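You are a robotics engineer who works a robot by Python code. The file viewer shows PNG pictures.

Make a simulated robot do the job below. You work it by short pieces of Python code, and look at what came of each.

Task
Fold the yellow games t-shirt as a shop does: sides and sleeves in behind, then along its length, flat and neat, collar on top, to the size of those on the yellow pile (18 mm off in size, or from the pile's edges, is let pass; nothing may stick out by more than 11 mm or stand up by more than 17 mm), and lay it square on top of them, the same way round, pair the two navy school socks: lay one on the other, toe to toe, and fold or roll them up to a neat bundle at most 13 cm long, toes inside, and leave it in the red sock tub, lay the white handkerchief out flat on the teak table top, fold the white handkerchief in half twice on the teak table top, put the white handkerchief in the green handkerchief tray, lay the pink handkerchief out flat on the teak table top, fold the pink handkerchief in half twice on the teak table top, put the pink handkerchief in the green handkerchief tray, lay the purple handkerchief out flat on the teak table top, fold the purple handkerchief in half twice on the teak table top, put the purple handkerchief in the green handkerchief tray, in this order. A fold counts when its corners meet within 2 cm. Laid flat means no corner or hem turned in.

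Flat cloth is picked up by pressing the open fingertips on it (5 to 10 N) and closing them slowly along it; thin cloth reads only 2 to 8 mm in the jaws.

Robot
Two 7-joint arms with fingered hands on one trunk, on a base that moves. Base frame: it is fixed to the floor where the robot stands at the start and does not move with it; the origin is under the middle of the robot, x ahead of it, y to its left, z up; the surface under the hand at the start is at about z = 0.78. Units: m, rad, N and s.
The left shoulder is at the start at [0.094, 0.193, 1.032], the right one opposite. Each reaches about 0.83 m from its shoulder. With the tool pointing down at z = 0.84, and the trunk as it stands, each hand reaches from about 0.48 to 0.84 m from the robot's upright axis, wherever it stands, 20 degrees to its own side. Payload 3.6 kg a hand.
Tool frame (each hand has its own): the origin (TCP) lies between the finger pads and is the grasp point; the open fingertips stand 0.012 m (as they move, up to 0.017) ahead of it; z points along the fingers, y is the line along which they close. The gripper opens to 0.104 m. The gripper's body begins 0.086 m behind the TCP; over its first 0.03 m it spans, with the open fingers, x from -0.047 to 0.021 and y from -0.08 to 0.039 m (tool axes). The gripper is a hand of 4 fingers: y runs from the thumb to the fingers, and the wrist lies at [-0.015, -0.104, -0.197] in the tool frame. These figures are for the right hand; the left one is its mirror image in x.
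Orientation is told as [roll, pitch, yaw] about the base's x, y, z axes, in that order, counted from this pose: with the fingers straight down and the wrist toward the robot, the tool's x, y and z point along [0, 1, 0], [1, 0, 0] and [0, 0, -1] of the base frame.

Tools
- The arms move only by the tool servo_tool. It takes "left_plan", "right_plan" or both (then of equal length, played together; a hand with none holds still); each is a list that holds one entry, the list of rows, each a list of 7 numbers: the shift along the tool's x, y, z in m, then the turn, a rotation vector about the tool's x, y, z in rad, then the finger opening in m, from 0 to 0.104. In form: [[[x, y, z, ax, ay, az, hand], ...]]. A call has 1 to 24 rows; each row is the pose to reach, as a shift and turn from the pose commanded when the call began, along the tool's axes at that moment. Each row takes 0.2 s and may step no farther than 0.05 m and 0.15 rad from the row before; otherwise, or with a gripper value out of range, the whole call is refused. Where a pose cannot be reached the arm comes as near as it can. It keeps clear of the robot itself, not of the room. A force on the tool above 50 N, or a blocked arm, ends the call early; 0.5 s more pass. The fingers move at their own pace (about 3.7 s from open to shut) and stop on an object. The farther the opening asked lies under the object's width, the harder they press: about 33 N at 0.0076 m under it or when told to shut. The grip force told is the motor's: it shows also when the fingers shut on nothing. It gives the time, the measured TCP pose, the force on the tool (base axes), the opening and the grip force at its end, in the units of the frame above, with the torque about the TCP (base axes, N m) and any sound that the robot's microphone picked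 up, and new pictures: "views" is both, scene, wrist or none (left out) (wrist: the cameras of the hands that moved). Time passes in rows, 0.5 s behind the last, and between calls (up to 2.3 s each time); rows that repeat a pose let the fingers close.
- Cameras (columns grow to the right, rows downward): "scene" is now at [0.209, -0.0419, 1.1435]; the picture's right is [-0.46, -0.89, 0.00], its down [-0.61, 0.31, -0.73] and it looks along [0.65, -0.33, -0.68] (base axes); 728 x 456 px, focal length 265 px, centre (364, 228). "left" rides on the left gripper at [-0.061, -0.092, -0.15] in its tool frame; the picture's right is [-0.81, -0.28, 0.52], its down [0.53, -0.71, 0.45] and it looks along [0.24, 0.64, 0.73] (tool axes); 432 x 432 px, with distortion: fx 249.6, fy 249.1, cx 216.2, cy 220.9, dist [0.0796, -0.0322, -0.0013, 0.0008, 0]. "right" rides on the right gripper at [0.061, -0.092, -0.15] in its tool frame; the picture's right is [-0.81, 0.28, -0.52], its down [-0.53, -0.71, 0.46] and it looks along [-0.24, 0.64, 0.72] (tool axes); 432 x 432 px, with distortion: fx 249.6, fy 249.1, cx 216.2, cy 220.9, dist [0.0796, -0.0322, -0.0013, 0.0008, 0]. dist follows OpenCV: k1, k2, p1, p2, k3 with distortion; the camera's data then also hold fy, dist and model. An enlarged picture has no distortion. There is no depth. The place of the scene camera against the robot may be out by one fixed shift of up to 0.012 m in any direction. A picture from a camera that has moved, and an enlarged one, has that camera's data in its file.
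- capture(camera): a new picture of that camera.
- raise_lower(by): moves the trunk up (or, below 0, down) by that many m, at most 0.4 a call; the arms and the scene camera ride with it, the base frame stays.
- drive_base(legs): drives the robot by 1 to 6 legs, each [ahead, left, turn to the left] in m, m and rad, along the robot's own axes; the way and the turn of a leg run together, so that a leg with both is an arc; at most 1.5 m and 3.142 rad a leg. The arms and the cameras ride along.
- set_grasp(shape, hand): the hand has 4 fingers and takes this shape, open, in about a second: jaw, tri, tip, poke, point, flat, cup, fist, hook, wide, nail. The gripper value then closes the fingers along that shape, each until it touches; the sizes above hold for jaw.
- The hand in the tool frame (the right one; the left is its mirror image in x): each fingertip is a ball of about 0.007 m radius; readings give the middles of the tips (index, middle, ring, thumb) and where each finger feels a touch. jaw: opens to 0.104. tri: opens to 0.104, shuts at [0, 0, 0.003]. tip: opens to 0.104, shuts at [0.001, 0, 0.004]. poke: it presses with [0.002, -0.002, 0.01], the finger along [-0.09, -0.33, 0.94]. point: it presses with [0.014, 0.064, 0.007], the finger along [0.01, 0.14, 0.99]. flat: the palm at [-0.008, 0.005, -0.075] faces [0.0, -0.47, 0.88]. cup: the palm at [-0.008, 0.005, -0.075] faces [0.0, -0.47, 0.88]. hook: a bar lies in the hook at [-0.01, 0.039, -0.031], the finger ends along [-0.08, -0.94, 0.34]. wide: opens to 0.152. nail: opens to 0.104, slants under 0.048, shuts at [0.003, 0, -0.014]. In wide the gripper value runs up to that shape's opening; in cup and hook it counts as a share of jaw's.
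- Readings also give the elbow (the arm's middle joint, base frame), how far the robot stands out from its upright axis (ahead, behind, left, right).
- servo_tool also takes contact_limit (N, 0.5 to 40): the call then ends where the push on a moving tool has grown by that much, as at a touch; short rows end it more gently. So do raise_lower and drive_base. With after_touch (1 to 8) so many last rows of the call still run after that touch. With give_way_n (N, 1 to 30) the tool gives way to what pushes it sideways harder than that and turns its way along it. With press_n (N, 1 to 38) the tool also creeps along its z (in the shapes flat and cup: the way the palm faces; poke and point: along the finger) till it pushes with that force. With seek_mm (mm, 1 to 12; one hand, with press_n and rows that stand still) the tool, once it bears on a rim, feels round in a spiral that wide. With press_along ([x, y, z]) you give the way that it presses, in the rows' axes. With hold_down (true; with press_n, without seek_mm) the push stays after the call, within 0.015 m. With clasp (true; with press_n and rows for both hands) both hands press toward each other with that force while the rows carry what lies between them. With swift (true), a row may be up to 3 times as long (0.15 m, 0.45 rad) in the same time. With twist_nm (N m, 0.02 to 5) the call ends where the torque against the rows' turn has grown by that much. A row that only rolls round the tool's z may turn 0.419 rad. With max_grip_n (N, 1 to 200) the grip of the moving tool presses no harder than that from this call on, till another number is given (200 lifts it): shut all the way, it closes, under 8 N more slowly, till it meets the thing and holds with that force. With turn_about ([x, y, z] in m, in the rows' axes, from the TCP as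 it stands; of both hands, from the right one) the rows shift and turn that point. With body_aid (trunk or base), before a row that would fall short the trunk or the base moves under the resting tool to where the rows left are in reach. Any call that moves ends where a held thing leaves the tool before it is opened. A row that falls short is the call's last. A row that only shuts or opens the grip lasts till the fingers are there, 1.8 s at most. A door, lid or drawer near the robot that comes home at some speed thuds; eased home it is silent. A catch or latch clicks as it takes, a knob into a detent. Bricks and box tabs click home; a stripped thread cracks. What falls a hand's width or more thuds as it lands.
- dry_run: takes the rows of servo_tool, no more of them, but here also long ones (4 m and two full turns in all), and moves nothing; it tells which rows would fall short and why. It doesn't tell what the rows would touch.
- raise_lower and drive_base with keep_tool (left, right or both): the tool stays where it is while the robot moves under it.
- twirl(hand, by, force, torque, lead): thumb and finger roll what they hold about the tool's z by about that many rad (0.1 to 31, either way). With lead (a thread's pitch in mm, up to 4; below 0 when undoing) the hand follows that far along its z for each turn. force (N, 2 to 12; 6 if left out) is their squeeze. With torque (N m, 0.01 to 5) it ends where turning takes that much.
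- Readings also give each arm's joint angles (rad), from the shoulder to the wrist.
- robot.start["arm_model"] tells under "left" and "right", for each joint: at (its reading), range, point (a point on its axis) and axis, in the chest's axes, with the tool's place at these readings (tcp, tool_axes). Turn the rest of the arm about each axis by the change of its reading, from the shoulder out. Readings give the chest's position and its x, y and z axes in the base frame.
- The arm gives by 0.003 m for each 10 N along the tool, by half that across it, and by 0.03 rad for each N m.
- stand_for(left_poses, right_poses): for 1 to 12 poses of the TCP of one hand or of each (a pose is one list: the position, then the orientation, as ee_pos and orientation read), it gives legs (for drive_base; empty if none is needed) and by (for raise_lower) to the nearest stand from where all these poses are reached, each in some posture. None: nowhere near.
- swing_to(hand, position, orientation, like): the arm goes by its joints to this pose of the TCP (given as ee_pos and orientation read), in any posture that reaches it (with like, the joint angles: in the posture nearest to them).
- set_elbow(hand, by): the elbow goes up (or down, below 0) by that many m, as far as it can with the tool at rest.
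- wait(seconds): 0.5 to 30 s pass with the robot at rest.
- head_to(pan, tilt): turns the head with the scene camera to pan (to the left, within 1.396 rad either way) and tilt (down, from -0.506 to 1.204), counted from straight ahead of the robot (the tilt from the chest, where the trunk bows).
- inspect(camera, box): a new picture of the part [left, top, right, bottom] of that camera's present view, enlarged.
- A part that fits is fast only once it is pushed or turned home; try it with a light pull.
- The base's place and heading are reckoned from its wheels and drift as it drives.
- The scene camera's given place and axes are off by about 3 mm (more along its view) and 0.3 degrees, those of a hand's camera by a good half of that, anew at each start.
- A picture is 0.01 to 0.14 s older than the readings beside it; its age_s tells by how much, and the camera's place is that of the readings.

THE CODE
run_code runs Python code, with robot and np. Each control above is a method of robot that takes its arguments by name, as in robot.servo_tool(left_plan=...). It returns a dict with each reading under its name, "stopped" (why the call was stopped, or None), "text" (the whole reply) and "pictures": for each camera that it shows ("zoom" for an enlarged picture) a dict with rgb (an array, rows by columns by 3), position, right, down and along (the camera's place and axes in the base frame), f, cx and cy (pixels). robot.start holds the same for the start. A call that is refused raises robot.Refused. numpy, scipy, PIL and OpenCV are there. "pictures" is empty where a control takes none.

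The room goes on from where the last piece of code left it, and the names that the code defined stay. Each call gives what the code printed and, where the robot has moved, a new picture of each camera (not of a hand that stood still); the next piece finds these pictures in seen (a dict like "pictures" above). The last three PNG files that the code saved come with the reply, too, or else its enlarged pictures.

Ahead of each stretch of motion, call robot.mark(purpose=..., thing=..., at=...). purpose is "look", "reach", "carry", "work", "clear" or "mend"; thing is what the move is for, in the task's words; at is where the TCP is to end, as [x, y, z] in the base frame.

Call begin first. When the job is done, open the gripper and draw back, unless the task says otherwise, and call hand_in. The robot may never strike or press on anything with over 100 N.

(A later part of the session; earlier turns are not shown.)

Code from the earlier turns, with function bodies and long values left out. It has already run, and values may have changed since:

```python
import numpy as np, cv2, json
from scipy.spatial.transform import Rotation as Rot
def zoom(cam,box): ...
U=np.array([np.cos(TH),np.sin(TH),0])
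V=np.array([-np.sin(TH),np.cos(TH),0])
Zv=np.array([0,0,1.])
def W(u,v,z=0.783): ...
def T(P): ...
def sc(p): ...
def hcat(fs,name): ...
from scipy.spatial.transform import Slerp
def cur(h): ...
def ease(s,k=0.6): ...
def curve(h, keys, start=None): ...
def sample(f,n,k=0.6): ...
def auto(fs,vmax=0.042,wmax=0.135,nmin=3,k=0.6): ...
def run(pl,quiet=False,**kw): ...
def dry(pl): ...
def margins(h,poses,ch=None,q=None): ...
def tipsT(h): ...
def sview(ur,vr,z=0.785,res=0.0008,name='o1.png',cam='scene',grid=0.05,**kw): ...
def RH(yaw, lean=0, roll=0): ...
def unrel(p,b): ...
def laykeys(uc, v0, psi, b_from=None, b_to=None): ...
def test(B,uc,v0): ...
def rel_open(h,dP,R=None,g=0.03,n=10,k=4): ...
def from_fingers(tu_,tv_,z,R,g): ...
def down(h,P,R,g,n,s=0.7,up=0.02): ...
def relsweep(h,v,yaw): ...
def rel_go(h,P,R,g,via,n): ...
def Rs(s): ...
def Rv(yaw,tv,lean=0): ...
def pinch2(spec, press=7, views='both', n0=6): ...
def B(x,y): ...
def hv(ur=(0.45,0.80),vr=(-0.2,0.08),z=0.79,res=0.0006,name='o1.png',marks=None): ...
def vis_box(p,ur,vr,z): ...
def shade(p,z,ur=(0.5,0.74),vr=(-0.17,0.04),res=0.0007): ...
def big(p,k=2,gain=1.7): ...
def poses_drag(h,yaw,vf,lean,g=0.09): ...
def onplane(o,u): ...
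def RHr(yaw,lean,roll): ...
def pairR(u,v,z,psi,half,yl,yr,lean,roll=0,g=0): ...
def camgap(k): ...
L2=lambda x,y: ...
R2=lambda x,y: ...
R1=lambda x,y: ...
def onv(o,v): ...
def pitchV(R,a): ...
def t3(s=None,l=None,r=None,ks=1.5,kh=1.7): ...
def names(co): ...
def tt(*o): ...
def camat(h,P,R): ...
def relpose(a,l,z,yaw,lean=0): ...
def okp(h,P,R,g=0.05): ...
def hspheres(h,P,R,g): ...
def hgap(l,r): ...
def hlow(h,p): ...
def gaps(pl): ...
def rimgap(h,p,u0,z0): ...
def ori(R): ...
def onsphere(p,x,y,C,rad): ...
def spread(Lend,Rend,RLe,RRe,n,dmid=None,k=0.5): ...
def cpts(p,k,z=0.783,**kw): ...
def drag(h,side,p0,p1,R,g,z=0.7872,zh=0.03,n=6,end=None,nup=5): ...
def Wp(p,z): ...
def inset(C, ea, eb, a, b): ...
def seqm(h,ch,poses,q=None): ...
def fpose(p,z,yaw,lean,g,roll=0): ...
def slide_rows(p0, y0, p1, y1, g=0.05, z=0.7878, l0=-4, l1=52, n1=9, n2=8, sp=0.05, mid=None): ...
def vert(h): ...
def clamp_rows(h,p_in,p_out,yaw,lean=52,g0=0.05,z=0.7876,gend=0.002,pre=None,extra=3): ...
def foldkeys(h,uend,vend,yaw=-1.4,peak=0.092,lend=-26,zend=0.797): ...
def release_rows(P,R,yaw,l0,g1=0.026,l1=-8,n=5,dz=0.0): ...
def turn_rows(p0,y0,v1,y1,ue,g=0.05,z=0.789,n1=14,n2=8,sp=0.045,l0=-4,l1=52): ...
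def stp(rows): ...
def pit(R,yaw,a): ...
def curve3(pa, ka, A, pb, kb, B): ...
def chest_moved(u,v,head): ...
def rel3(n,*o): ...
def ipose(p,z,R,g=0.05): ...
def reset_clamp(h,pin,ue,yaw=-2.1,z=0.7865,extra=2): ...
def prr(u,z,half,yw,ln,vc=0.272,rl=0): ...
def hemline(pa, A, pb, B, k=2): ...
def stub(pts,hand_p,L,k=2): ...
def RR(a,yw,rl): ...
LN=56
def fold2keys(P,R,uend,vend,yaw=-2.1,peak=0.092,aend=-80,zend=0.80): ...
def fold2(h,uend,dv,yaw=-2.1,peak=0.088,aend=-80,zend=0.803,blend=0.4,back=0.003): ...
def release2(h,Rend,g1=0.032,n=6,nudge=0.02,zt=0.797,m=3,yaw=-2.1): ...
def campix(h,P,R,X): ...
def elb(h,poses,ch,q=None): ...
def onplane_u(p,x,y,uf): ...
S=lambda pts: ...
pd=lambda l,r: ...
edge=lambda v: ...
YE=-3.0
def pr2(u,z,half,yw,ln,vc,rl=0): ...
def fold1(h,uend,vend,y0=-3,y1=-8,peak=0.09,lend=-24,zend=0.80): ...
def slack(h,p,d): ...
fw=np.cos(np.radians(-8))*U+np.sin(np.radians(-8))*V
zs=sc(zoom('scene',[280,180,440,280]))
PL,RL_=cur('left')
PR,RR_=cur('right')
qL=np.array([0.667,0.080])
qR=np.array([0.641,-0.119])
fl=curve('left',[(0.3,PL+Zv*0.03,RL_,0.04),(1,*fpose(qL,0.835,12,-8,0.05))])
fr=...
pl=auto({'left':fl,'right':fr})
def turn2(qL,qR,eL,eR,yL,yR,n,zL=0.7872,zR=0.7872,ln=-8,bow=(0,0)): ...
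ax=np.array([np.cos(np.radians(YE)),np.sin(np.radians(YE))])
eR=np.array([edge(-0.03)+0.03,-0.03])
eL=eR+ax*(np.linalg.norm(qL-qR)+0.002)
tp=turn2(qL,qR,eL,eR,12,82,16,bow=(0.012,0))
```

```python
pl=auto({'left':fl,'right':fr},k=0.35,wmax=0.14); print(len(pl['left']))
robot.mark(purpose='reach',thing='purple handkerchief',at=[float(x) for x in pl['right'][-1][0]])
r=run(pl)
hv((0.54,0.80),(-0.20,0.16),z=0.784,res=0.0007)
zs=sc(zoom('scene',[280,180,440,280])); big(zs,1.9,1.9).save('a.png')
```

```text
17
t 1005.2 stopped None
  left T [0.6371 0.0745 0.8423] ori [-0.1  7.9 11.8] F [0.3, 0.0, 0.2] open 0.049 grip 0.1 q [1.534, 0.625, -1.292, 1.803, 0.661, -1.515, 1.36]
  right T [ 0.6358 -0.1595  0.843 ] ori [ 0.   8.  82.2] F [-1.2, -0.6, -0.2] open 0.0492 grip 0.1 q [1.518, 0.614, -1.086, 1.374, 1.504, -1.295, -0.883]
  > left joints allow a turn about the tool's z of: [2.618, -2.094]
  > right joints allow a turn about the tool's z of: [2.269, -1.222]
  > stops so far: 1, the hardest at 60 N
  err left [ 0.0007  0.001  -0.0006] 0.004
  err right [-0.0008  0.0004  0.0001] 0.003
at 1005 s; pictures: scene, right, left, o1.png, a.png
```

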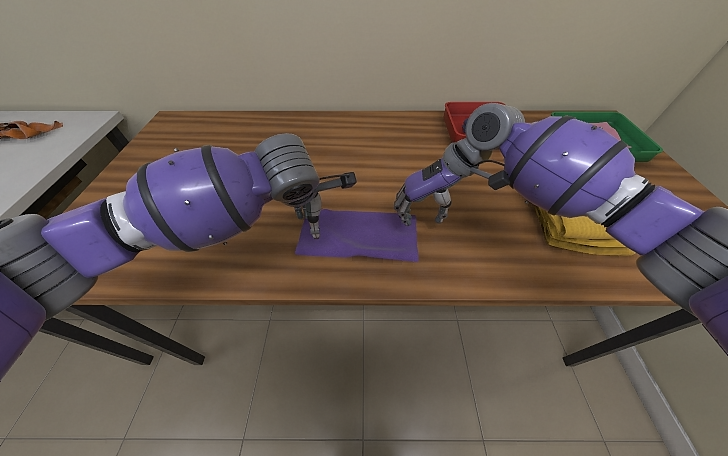

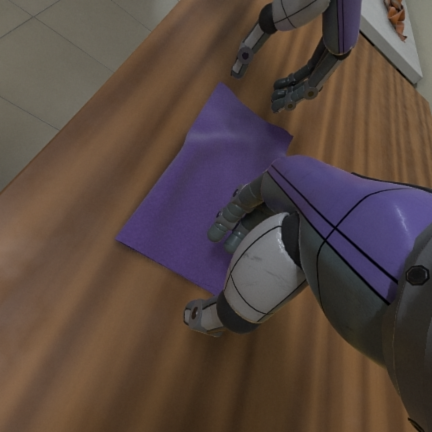

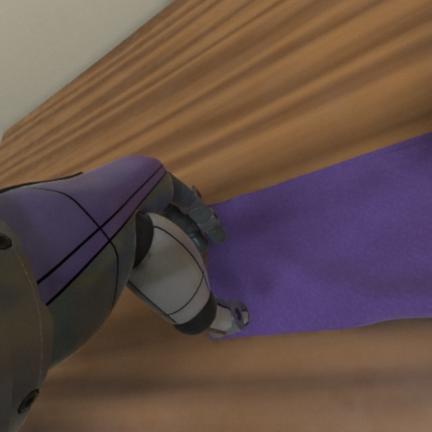

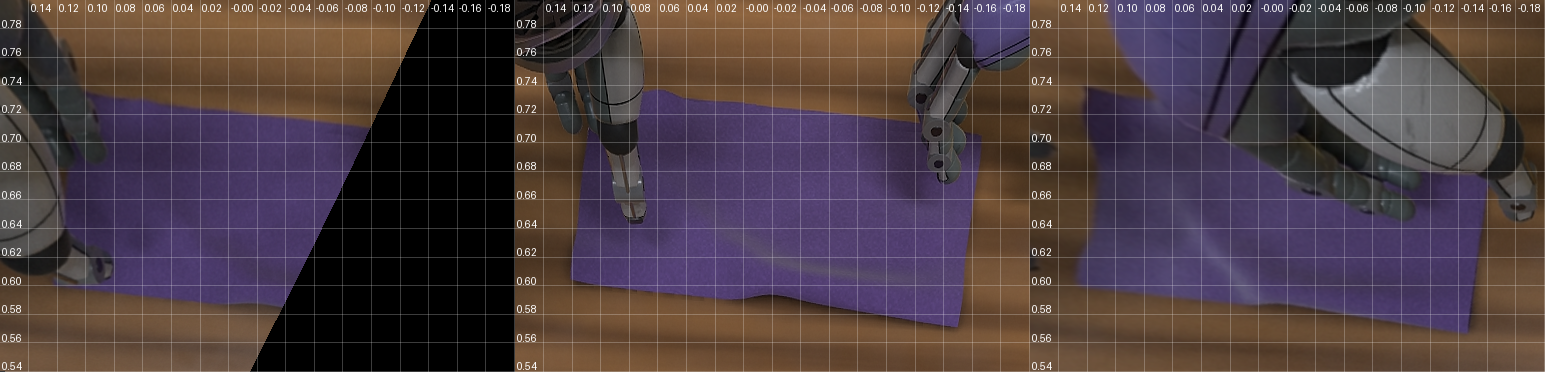

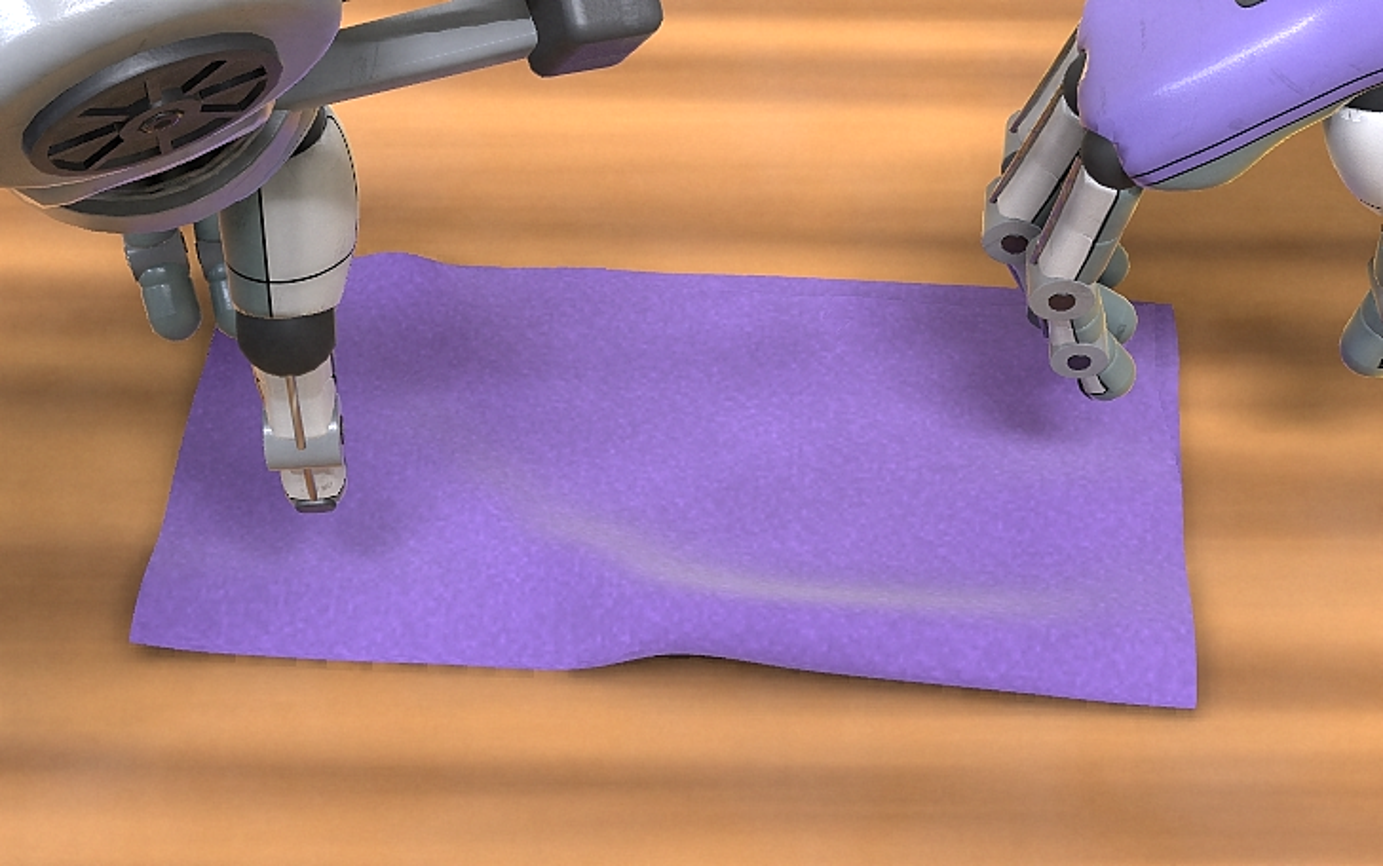

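```python
zr=zoom('right',[240,100,312,172]); big(zr,2,2.2).save('a.png')
```

```text
at 1005 s; pictures: a.png
```

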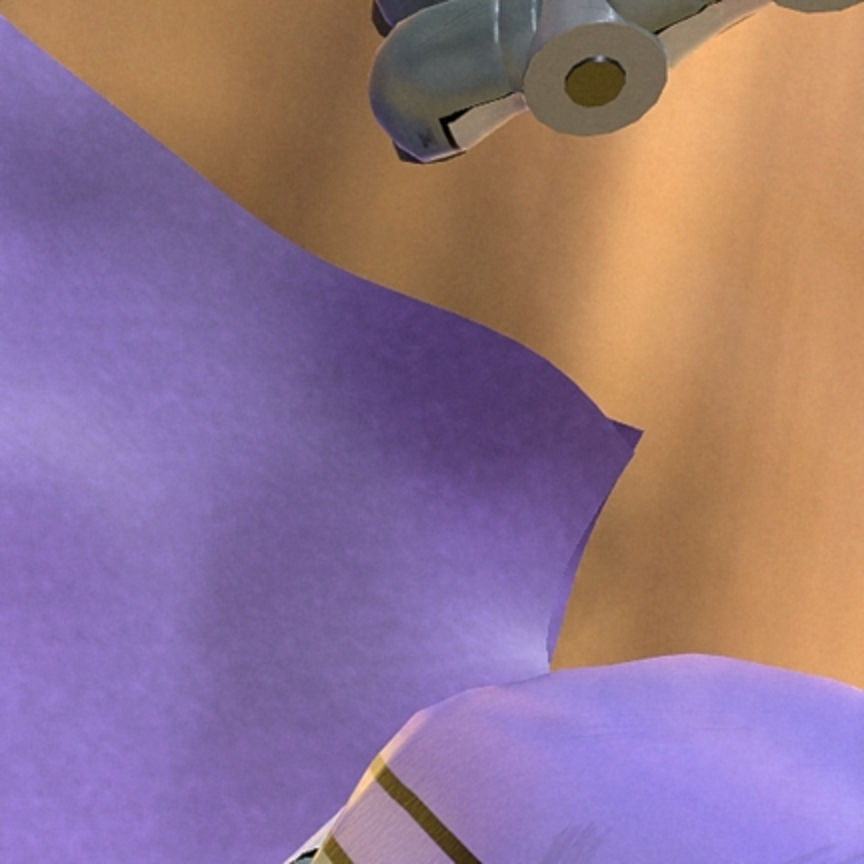

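```python
qL=np.array([0.663,0.076]); qR=np.array([0.636,-0.122])
eR=np.array([edge(-0.03)+0.029,-0.03]); eL=eR+ax*(np.linalg.norm(qL-qR)+0.002)
tp=turn2(qL,qR,eL,eR,12,82,17,zL=0.787,zR=0.7874,bow=(0.012,0))
dn={'left':sample(curve('left',[(0.7,*fpose(qL,0.80,12,-8,0.05)),(1,*fpose(qL,0.787,12,-8,0.05))]),5),'right':sample(curve('right',[(0.7,*fpose(qR,0.80,82,-8,0.05)),(1,*fpose(qR,0.7874,82,-8,0.05))]),5)}
pl={h:dn[h]+tp[h] for h in dn}; print(stp(pl['left']),stp(pl['right']))
robot.mark(purpose='work',thing='purple handkerchief',at=[float(x) for x in pl['right'][-1][0]])
r=run(pl); print(np.round(tipsT('left'),4)); print(np.round(tipsT('right'),4))
hv((0.44,0.80),(-0.14,0.08),z=0.784,res=0.0006)
```

```text
(np.float64(0.012711441457019376), np.float64(0.10740895107310265)) (np.float64(0.015084274363030645), np.float64(0.10740895107310268))
t 1010.1 stopped None
  left T [ 0.7106 -0.0115  0.7963] ori [  0.    7.7 -73. ] F [0.6, 0.4, 2.0] open 0.0499 grip 0.0 q [1.637, 0.258, -1.302, 0.89, 1.501, -1.035, -0.738]
  right T [ 0.4893 -0.0279  0.7962] ori [ 0.1  7.3 -3.3] F [-0.4, -1.6, 3.2] open 0.0505 grip 0.0 q [1.063, 0.375, -1.168, 2.103, 0.204, -1.778, 1.244]
  > left joints allow a turn about the tool's z of: [0.175, -2.269]
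  > right joints allow a turn about the tool's z of: [0.349, -3.142]
  > stops so far: 1, the hardest at 60 N
  err left [-0.0004 -0.0008  0.0014] 0.007
  err right [0.0021 0.0003 0.0009] 0.013
[[ 0.7126 -0.0435  0.7884]
 [ 0.7305 -0.0377  0.7891]
 [ 0.7469 -0.0337  0.7915]
 [ 0.7009  0.019   0.7976]]
[[ 0.5215 -0.0231  0.7896]
 [ 0.52   -0.0409  0.7886]
 [ 0.5203 -0.0584  0.7912]
 [ 0.4556 -0.0264  0.7969]]
at 1010 s; pictures: scene, right, left, o1.png
```

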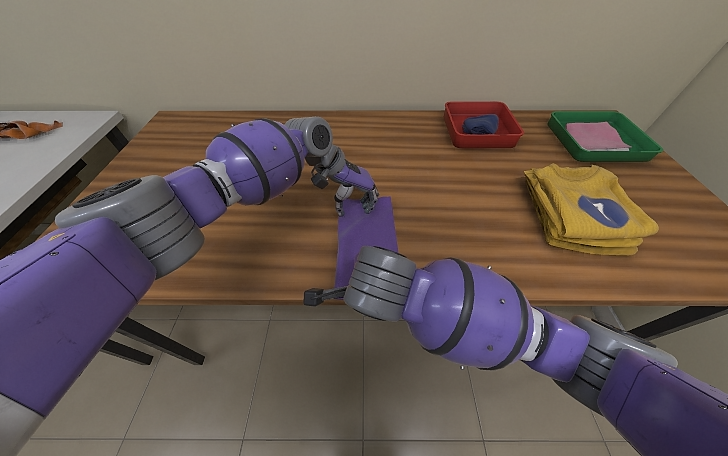

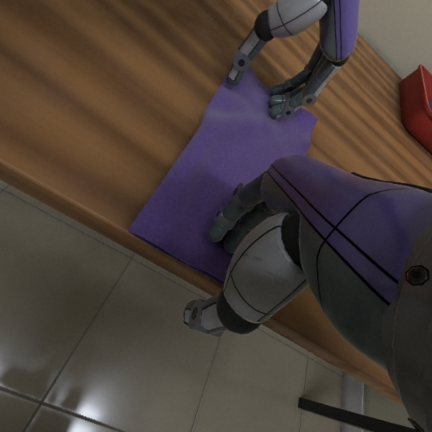

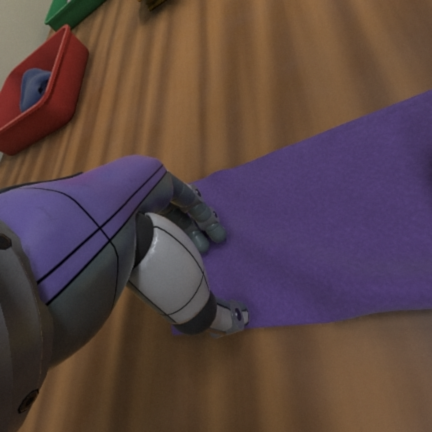

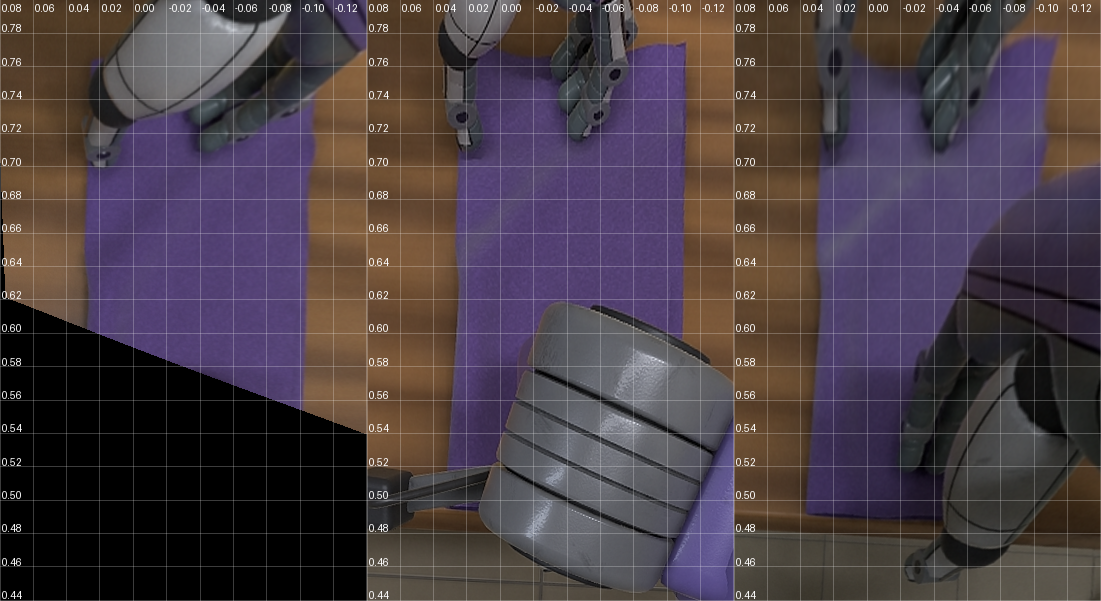

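```python
YL,YR=YE-30,YE+30; vL,vR=0.010,-0.073
hL=np.array([edge(vL)+0.014,vL]); hR=np.array([edge(vR)+0.014,vR]); dd=-ax*0.004
preL=[fpose(eL+dd*k,0.787,-73,-8,0.05) for k in(0.6,1)]; preR=[fpose(eR+dd*k,0.7874,-3,-8,0.05) for k in(0.6,1)]
fl=curve('left',[(0.12,*fpose(eL+dd+[-0.004,0.004],0.812,-70,-5,0.05)),(0.5,*fpose((0.58,0.025),0.86,-50,28,0.05)),(0.76,*fpose((0.49,0.028),0.838,-36,51,0.05)),(0.9,*fpose(hL+[-0.014,0.006],0.806,YL,LN,0.05)),(1,*fpose(hL,0.797,YL,LN,0.05))],start=preL[-1])
fr=curve('right',[(0.12,*fpose(eR+dd+[-0.003,-0.003],0.808,-1,-3,0.05)),(0.45,*fpose((0.49,-0.075),0.822,14,28,0.05)),(0.8,*fpose(hR+[-0.016,-0.008],0.808,YR,LN,0.05)),(1,*fpose(hR,0.797,YR,LN,0.05))],start=preR[-1])
pl={'left':preL+sample(fl,17,0.45),'right':preR+sample(fr,17,0.45)}
print(gaps(pl)); print(stp(pl['left']),stp(pl['right']))
for h in pl: print([tuple(np.round(T(P+R@np.array([0,-0.032,0.0035]))[[0,2]],3).tolist()) for P,R,g in pl[h][2::2]])
r=dry(pl); print(margins('left',pl['left'][::3]),margins('right',pl['right'][::3]))
```

```text
[0.114, 0.114, 0.116, 0.117, 0.12, 0.123, 0.13, 0.14, 0.13, 0.12, 0.108, 0.095, 0.087, 0.087, 0.082, 0.073, 0.066, 0.061, 0.057]
(np.float64(0.03596191081746459), np.float64(0.13200610561591003)) (np.float64(0.014630625817300713), np.float64(0.12914514212559905))
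[(0.696, 0.803), (0.689, 0.818), (0.655, 0.826), (0.59, 0.831), (0.53, 0.827), (0.471, 0.804), (0.458, 0.775), (0.463, 0.75), (0.476, 0.744)]
[(0.45, 0.803), (0.447, 0.811), (0.44, 0.804), (0.434, 0.796), (0.439, 0.785), (0.446, 0.768), (0.454, 0.754), (0.461, 0.748), (0.469, 0.744)]
every row is in reach
left fingertips at the last pose, as now bent (base frame): [[0.485, -0.13, 0.796], [0.498, -0.117, 0.797], [0.509, -0.104, 0.799], [0.466, -0.097, 0.744]]
right fingertips at the last pose, as now bent (base frame): [[0.46, -0.198, 0.797], [0.463, -0.216, 0.797], [0.465, -0.233, 0.799], [0.425, -0.212, 0.743]]
[0.66, 0.73, 1.01, 0.45, 0.29, 0.54, 0.64] [0.26, 0.26, 0.17, 0.15, 0.38, 0.59, 0.63]
at 1010 s; pictures: scene
```

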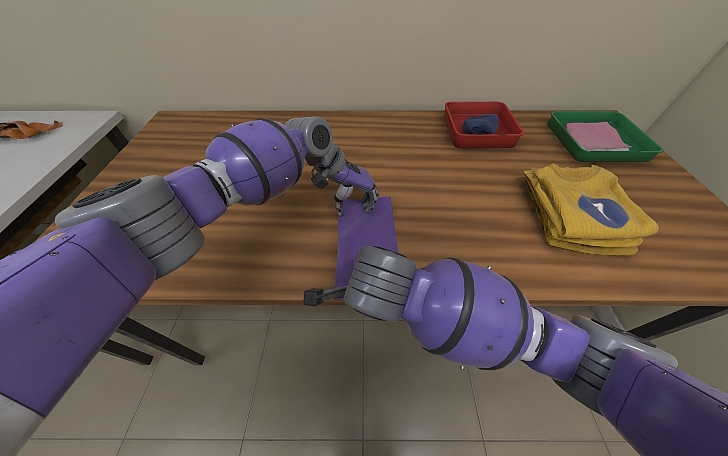

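```python
robot.mark(purpose='reach',thing='purple handkerchief',at=[float(x) for x in pl['right'][-1][0]])
r=run(pl)
print(np.round(tipsT('left'),4)); print(np.round(tipsT('right'),4))
zl=zoom('left',[170,140,350,320]); zr=zoom('right',[82,140,262,320])
big(zl,1.7,1.9).save('t0.png'); big(zr,1.7,2.1).save('t1.png'); hcat(['t0.png','t1.png'],'h.png')
zs=sview((0.42,0.80),(-0.18,0.12),z=0.784,res=0.0005,grid=0.02)
```

```text
t 1014.4 stopped None
  left T [0.4881 0.0232 0.7723] ori [  0.  -55.6 -33.2] F [0.1, -0.1, 0.3] open 0.0496 grip 0.1 q [0.002, 0.312, -0.312, 1.881, -0.333, 0.321, 0.438]
  right T [ 0.4813 -0.0828  0.7715] ori [  0.3 -55.5  26.6] F [-1.1, -0.5, -0.7] open 0.0493 grip 0.1 q [0.803, 0.852, -1.539, 1.887, -1.623, -0.97, 2.224]
  > left joints allow a turn about the tool's z of: [1.571, -0.524]
  > right joints allow a turn about the tool's z of: [3.316, -4.538]
  > stops so far: 1, the hardest at 60 N
  err left [ 0.      0.0019 -0.0001] 0.008
  err right [-0.0013 -0.0004 -0.0009] 0.009
[[0.5028 0.0066 0.7959]
 [0.5113 0.0217 0.7966]
 [0.5192 0.0366 0.7986]
 [0.475  0.0315 0.7443]]
[[ 0.498  -0.0688  0.7954]
 [ 0.5049 -0.0833  0.7957]
 [ 0.5115 -0.0997  0.7982]
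 [ 0.4671 -0.0903  0.7418]]
at 1014 s; pictures: scene, right, left, h.png, o1.png
```

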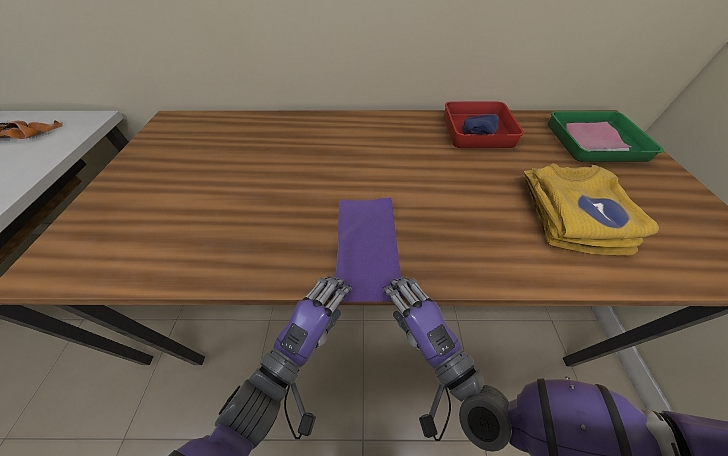

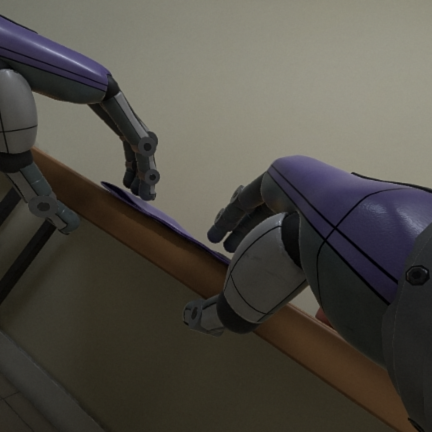

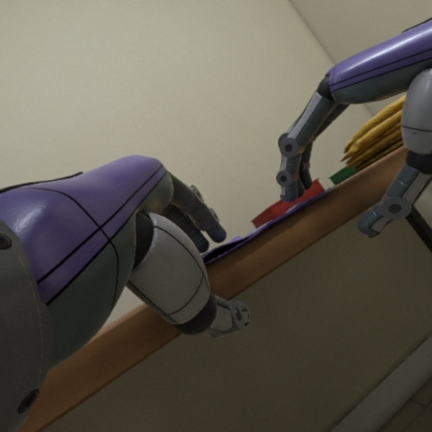

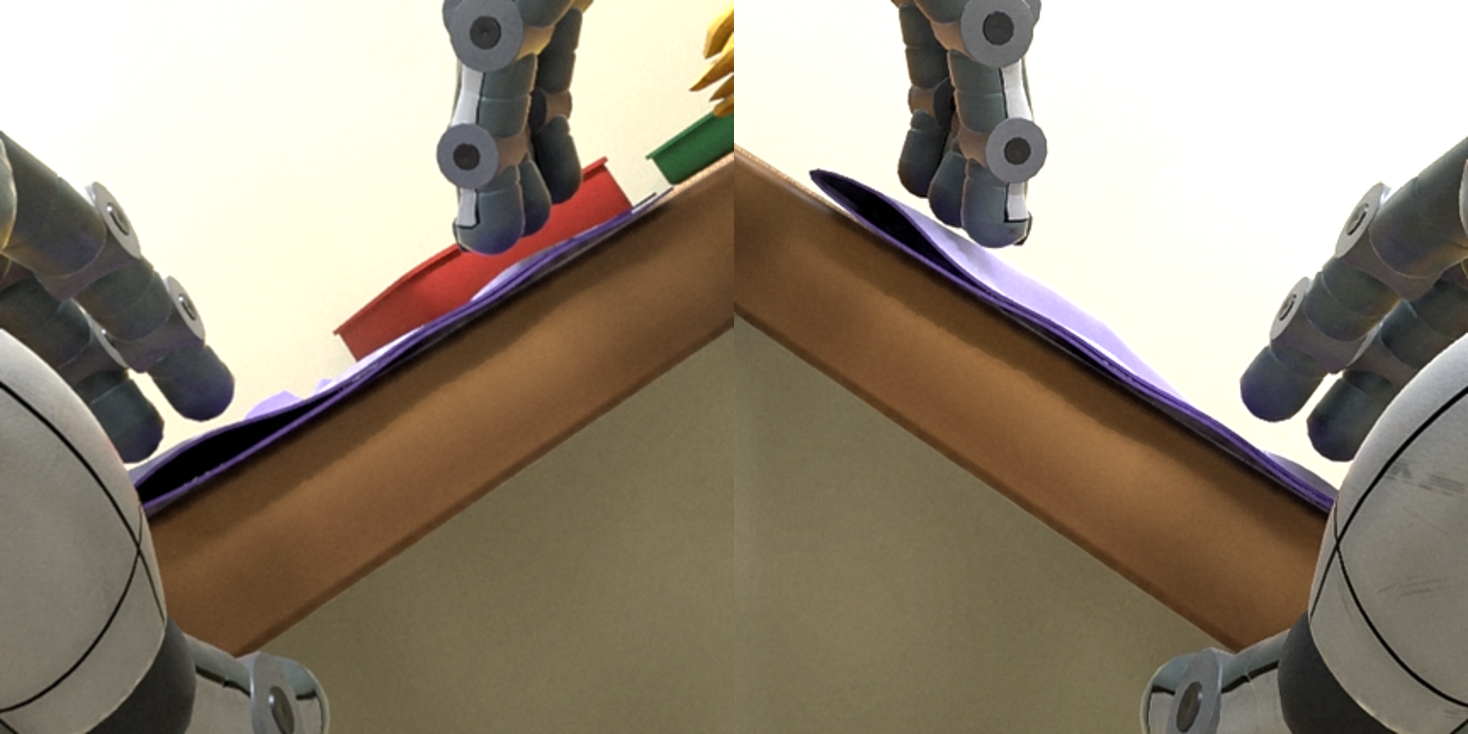

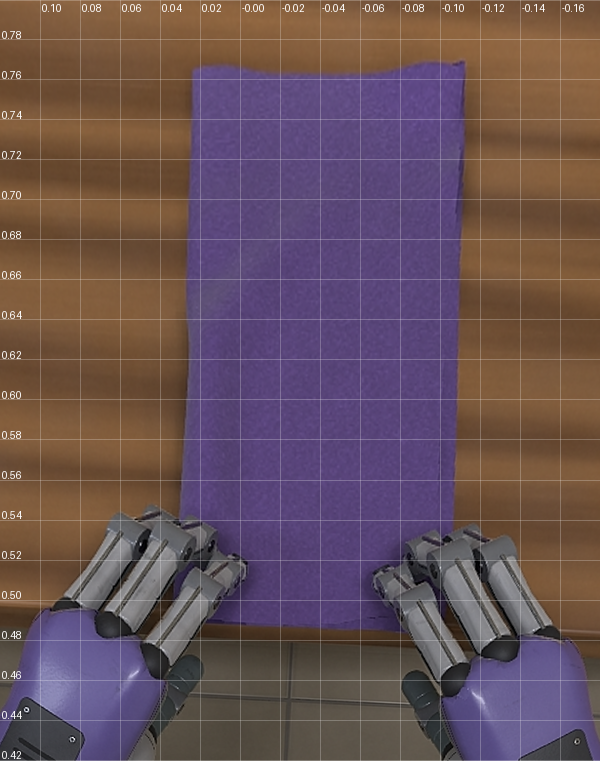

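```python
vL,vR=0.007,-0.073
pl={}
for h,v,yw,z in(('left',vL,YL,0.7872),('right',vR,YR,0.7878)):
    pin=np.array([edge(v)+0.017,v]); pout=np.array([edge(v)-0.003,v])
    pre=[fpose(pin,0.793,yw,LN,0.05),fpose(pin,z,yw,LN,0.05)]
    rows=clamp_rows(h,pin,pout,yw,lean=LN,z=z,pre=pre,extra=3)
    n=len(rows)
    pl[h]=[(P+(Zv*0.003-U*0.0015)*np.clip((i-(n-4))/2,0,1),R,g) for i,(P,R,g) in enumerate(rows)]
print([round(p[2],4) for p in pl['left']])
robot.mark(purpose='reach',thing='purple handkerchief',at=[float(x) for x in pl['right'][-1][0]])
r=run(pl)
print(np.round(tipsT('left'),4)); print(np.round(tipsT('right'),4))
zl2=zoom('left',[260,130,400,270]); zr2=zoom('right',[40,130,180,270])
big(zr2,1.7,2.3).save('t0.png'); big(zl2,1.7,2.1).save('t1.png'); hcat(['t0.png','t1.png'],'h2.png')
zs=sview((0.42,0.80),(-0.18,0.12),z=0.784,res=0.0005,grid=0.02)
```

```text
[0.05, 0.05, 0.0445, 0.039, 0.0335, 0.028, 0.0225, 0.017, 0.0, 0.0, 0.0, 0.0, 0.0, 0.0]
t 1017.7 stopped None
  left T [0.48   0.0102 0.788 ] ori [  0.6 -56.3 -33.7] F [-0.5, -1.8, 4.5] open 0.0 grip 33.1 q [-0.024, 0.297, -0.332, 1.943, -0.346, 0.286, 0.417]
  right T [ 0.476  -0.0756  0.7893] ori [ -0.4 -56.3  27.2] F [0.3, 0.6, 3.7] open 0.0 grip 32.4 q [0.789, 0.862, -1.524, 1.953, -1.606, -0.969, 2.159]
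  > left joints allow a turn about the tool's z of: [1.396, -0.349]
  > right joints allow a turn about the tool's z of: [3.142, -4.538]
  > stops so far: 1, the hardest at 60 N
  err left [-0.0006 -0.0008  0.0025] 0.009
  err right [-0.0001  0.0008  0.0032] 0.007
[[4.816e-01 4.000e-04 7.887e-01]
 [4.934e-01 1.500e-02 7.895e-01]
 [4.959e-01 3.350e-02 7.877e-01]
 [4.794e-01 9.600e-03 7.782e-01]]
[[ 0.4767 -0.0685  0.788 ]
 [ 0.4883 -0.081   0.7908]
 [ 0.4893 -0.0998  0.7894]
 [ 0.4751 -0.0768  0.7801]]
at 1018 s; pictures: scene, right, left, h2.png, o1.png
```

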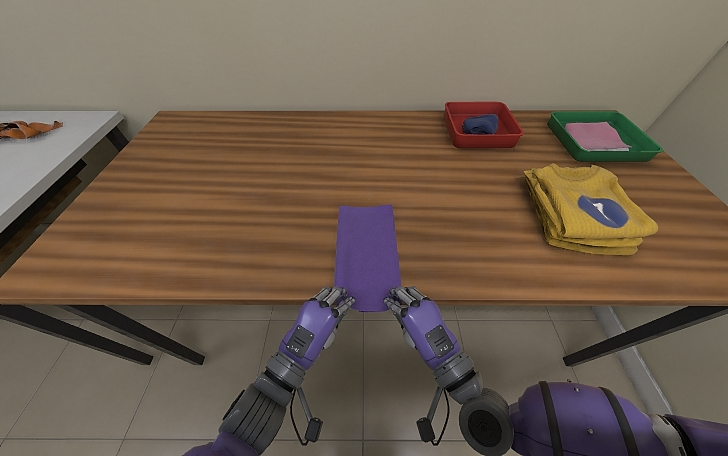

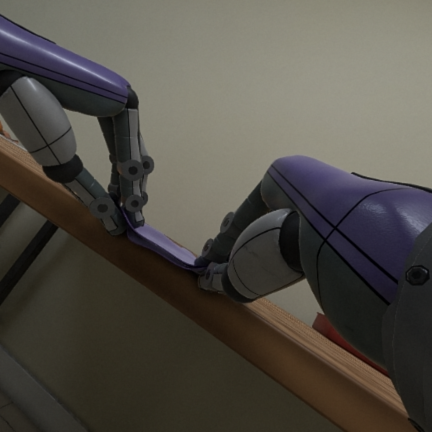

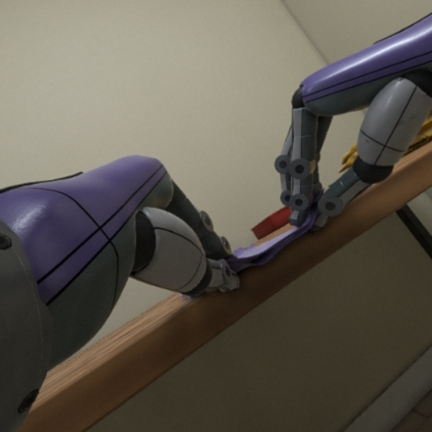

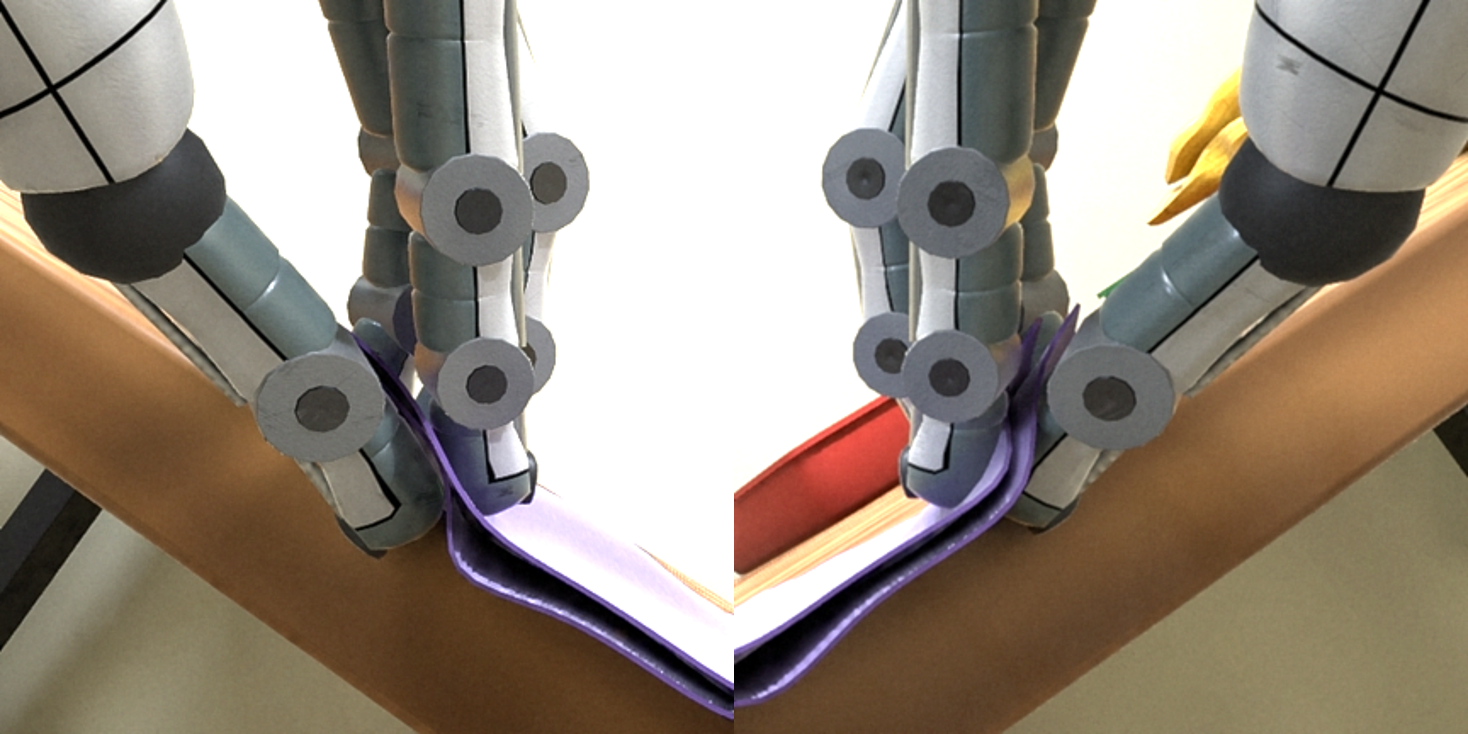

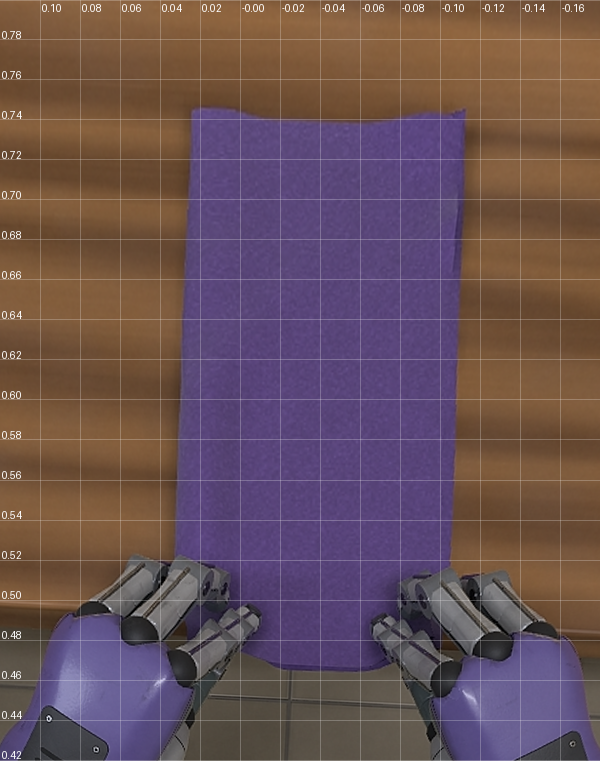

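```python
F2={h:curve(h,fold2(h,ue,dv,yaw=YE,back=0.002)) for h,ue,dv in(('left',0.705,-0.0095),('right',0.702,-0.007))}
ss=[0.025,0.05]+list(np.linspace(0.05,0.80,15)[1:-1])+[0.785,0.80]
pl={h:[F2[h](s) for s in ss] for h in F2}
print(min(gaps(pl)),hgap(F2['left'](1),F2['right'](1)),[hlow(h,F2[h](1)) for h in F2],stp(pl['left']))
r=dry(pl)
if r['text'].startswith('every') and min(gaps(pl))>0.012:
    robot.mark(purpose='work',thing='purple handkerchief',at=[float(x) for x in F2['right'](1)[0]])
    r=run(pl)
    print(np.round(tipsT('left'),4)); print(np.round(tipsT('right'),4))
    hv((0.54,0.80),(-0.15,0.07),z=0.783,res=0.0005)
```

```text
0.046 0.035 [0.781, 0.781] (np.float64(0.020585401848304447), np.float64(0.13190773619759402))
every row is in reach
left fingertips at the last pose, as now bent (base frame): [[0.648, -0.188, 0.828], [0.657, -0.172, 0.821], [0.661, -0.155, 0.822], [0.64, -0.176, 0.83]]
right fingertips at the last pose, as now bent (base frame): [[0.625, -0.251, 0.829], [0.626, -0.266, 0.821], [0.619, -0.285, 0.822], [0.615, -0.259, 0.83]]
t 1021.7 stopped None
  left T [0.6729 0.0028 0.8312] ori [-19.7  16.2 -18.1] F [-0.1, -1.1, 0.2] open 0.0 grip 32.6 q [1.285, 0.312, -0.691, 1.351, 0.852, -1.388, 0.469]
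  right T [ 0.6702 -0.0816  0.83  ] ori [19.7 16.4 12.2] F [-0.5, 0.6, -0.4] open 0.0 grip 32.7 q [1.778, 0.529, -1.588, 1.347, 1.401, -0.899, 0.73]
  > left joints allow a turn about the tool's z of: [1.047, -1.571]
  > right joints allow a turn about the tool's z of: [1.571, -1.047]
  > stops so far: 1, the hardest at 60 N
  err left [ 0.      0.0007 -0.0032] 0.002
  err right [ 0.0004  0.     -0.0044] 0.007
[[ 0.675  -0.0079  0.8284]
 [ 0.6738  0.0134  0.824 ]
 [ 0.6783  0.0287  0.8215]
 [ 0.6654  0.003   0.8288]]
[[ 0.67   -0.0739  0.8277]
 [ 0.6742 -0.09    0.8197]
 [ 0.6734 -0.1072  0.8202]
 [ 0.6647 -0.0836  0.8291]]
at 1022 s; pictures: scene, right, left, o1.png
```

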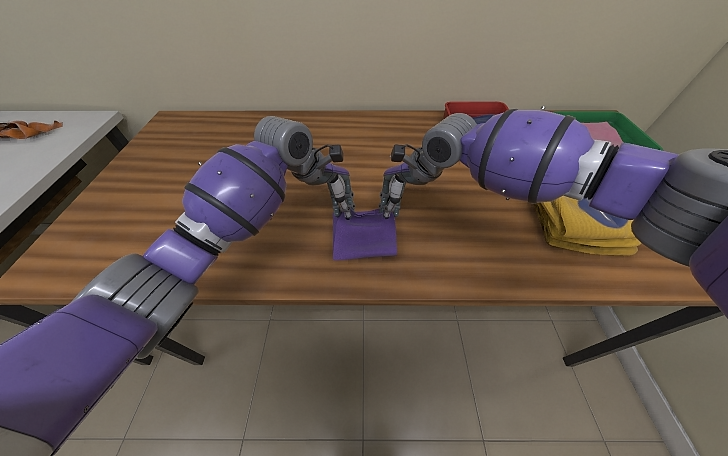

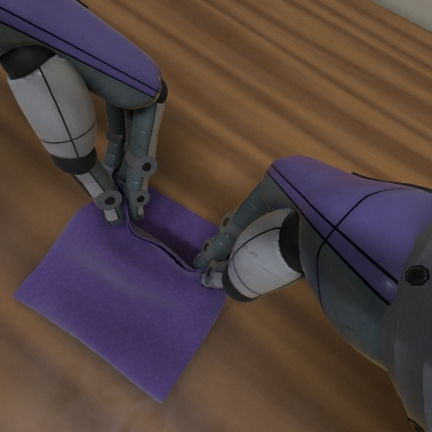

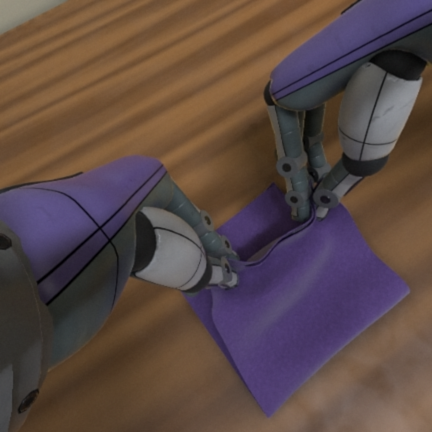

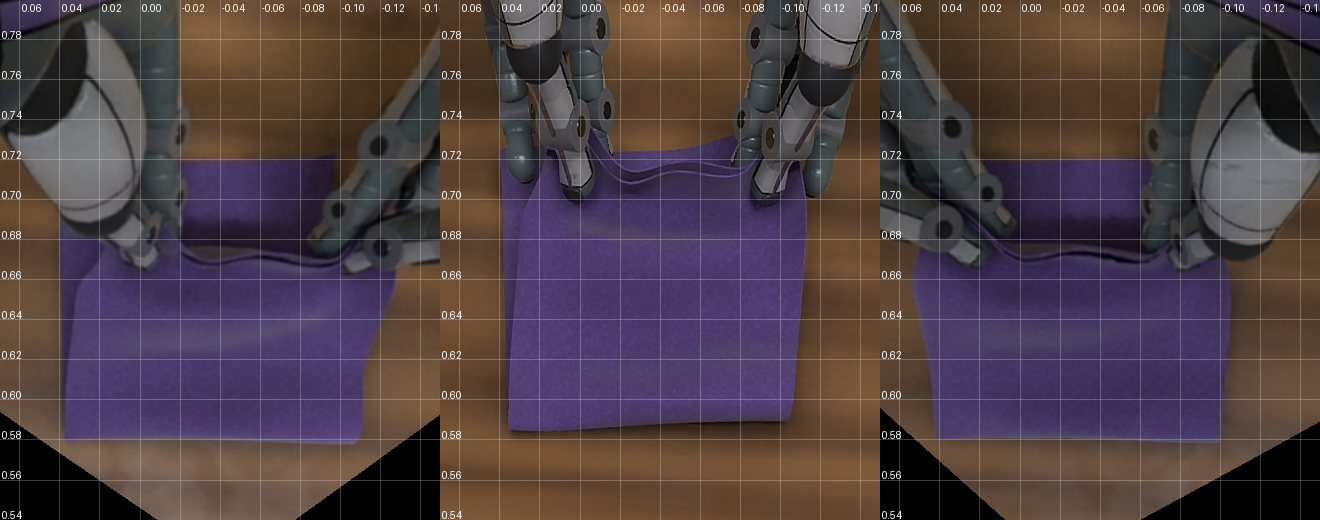

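```python
Rz3=Rot.from_rotvec(Zv*np.radians(3)).as_matrix()
pl={}
for h,ue,ve in(('left',0.689,0.0125),('right',0.689,-0.0725)):
    P0,R0_=cur(h); Pe=W(ue,ve,0.803); Re=Rz3@F2[h](1)[1]
    pl[h]=sample(curve(h,[(0.5,(P0*0.35+Pe*0.65)*[1,1,0]+Zv*0.819,Slerp([0,1],Rot.from_matrix([R0_,Re]))(0.5).as_matrix(),0.0),(1,Pe,Re,0.0)]),5)
print(min(gaps(pl)))
r=run(pl)
print(np.round(tipsT('left'),4)); print(np.round(tipsT('right'),4))
hv((0.54,0.80),(-0.15,0.07),z=0.783,res=0.0005)
```

```text
0.037
t 1023.2 stopped None
  left T [0.6894 0.0122 0.8032] ori [-19.2  21.8 -13.9] F [-0.3, -1.3, 0.6] open 0.0 grip 32.7 q [1.339, 0.25, -0.7, 1.124, 0.845, -1.374, 0.447]
  right T [ 0.6884 -0.072   0.8029] ori [18.8 21.8 13.6] F [-0.6, 0.8, -0.4] open 0.0 grip 33.0 q [1.745, 0.356, -1.562, 1.035, 1.518, -0.976, 0.52]
  > left joints allow a turn about the tool's z of: [0.873, -1.222]
  > right joints allow a turn about the tool's z of: [1.047, -0.698]
  > stops so far: 1, the hardest at 60 N
  err left [ 0.0004 -0.0003  0.0002] 0.005
  err right [-0.0006  0.0005 -0.0001] 0.006
[[0.6919 0.0019 0.7998]
 [0.6888 0.0231 0.7963]
 [0.6921 0.0388 0.794 ]
 [0.6817 0.0121 0.8015]]
[[ 0.6878 -0.0645  0.8004]
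 [ 0.6917 -0.0807  0.7926]
 [ 0.6915 -0.0979  0.7938]
 [ 0.6829 -0.0742  0.8025]]
at 1023 s; pictures: scene, right, left, o1.png
```

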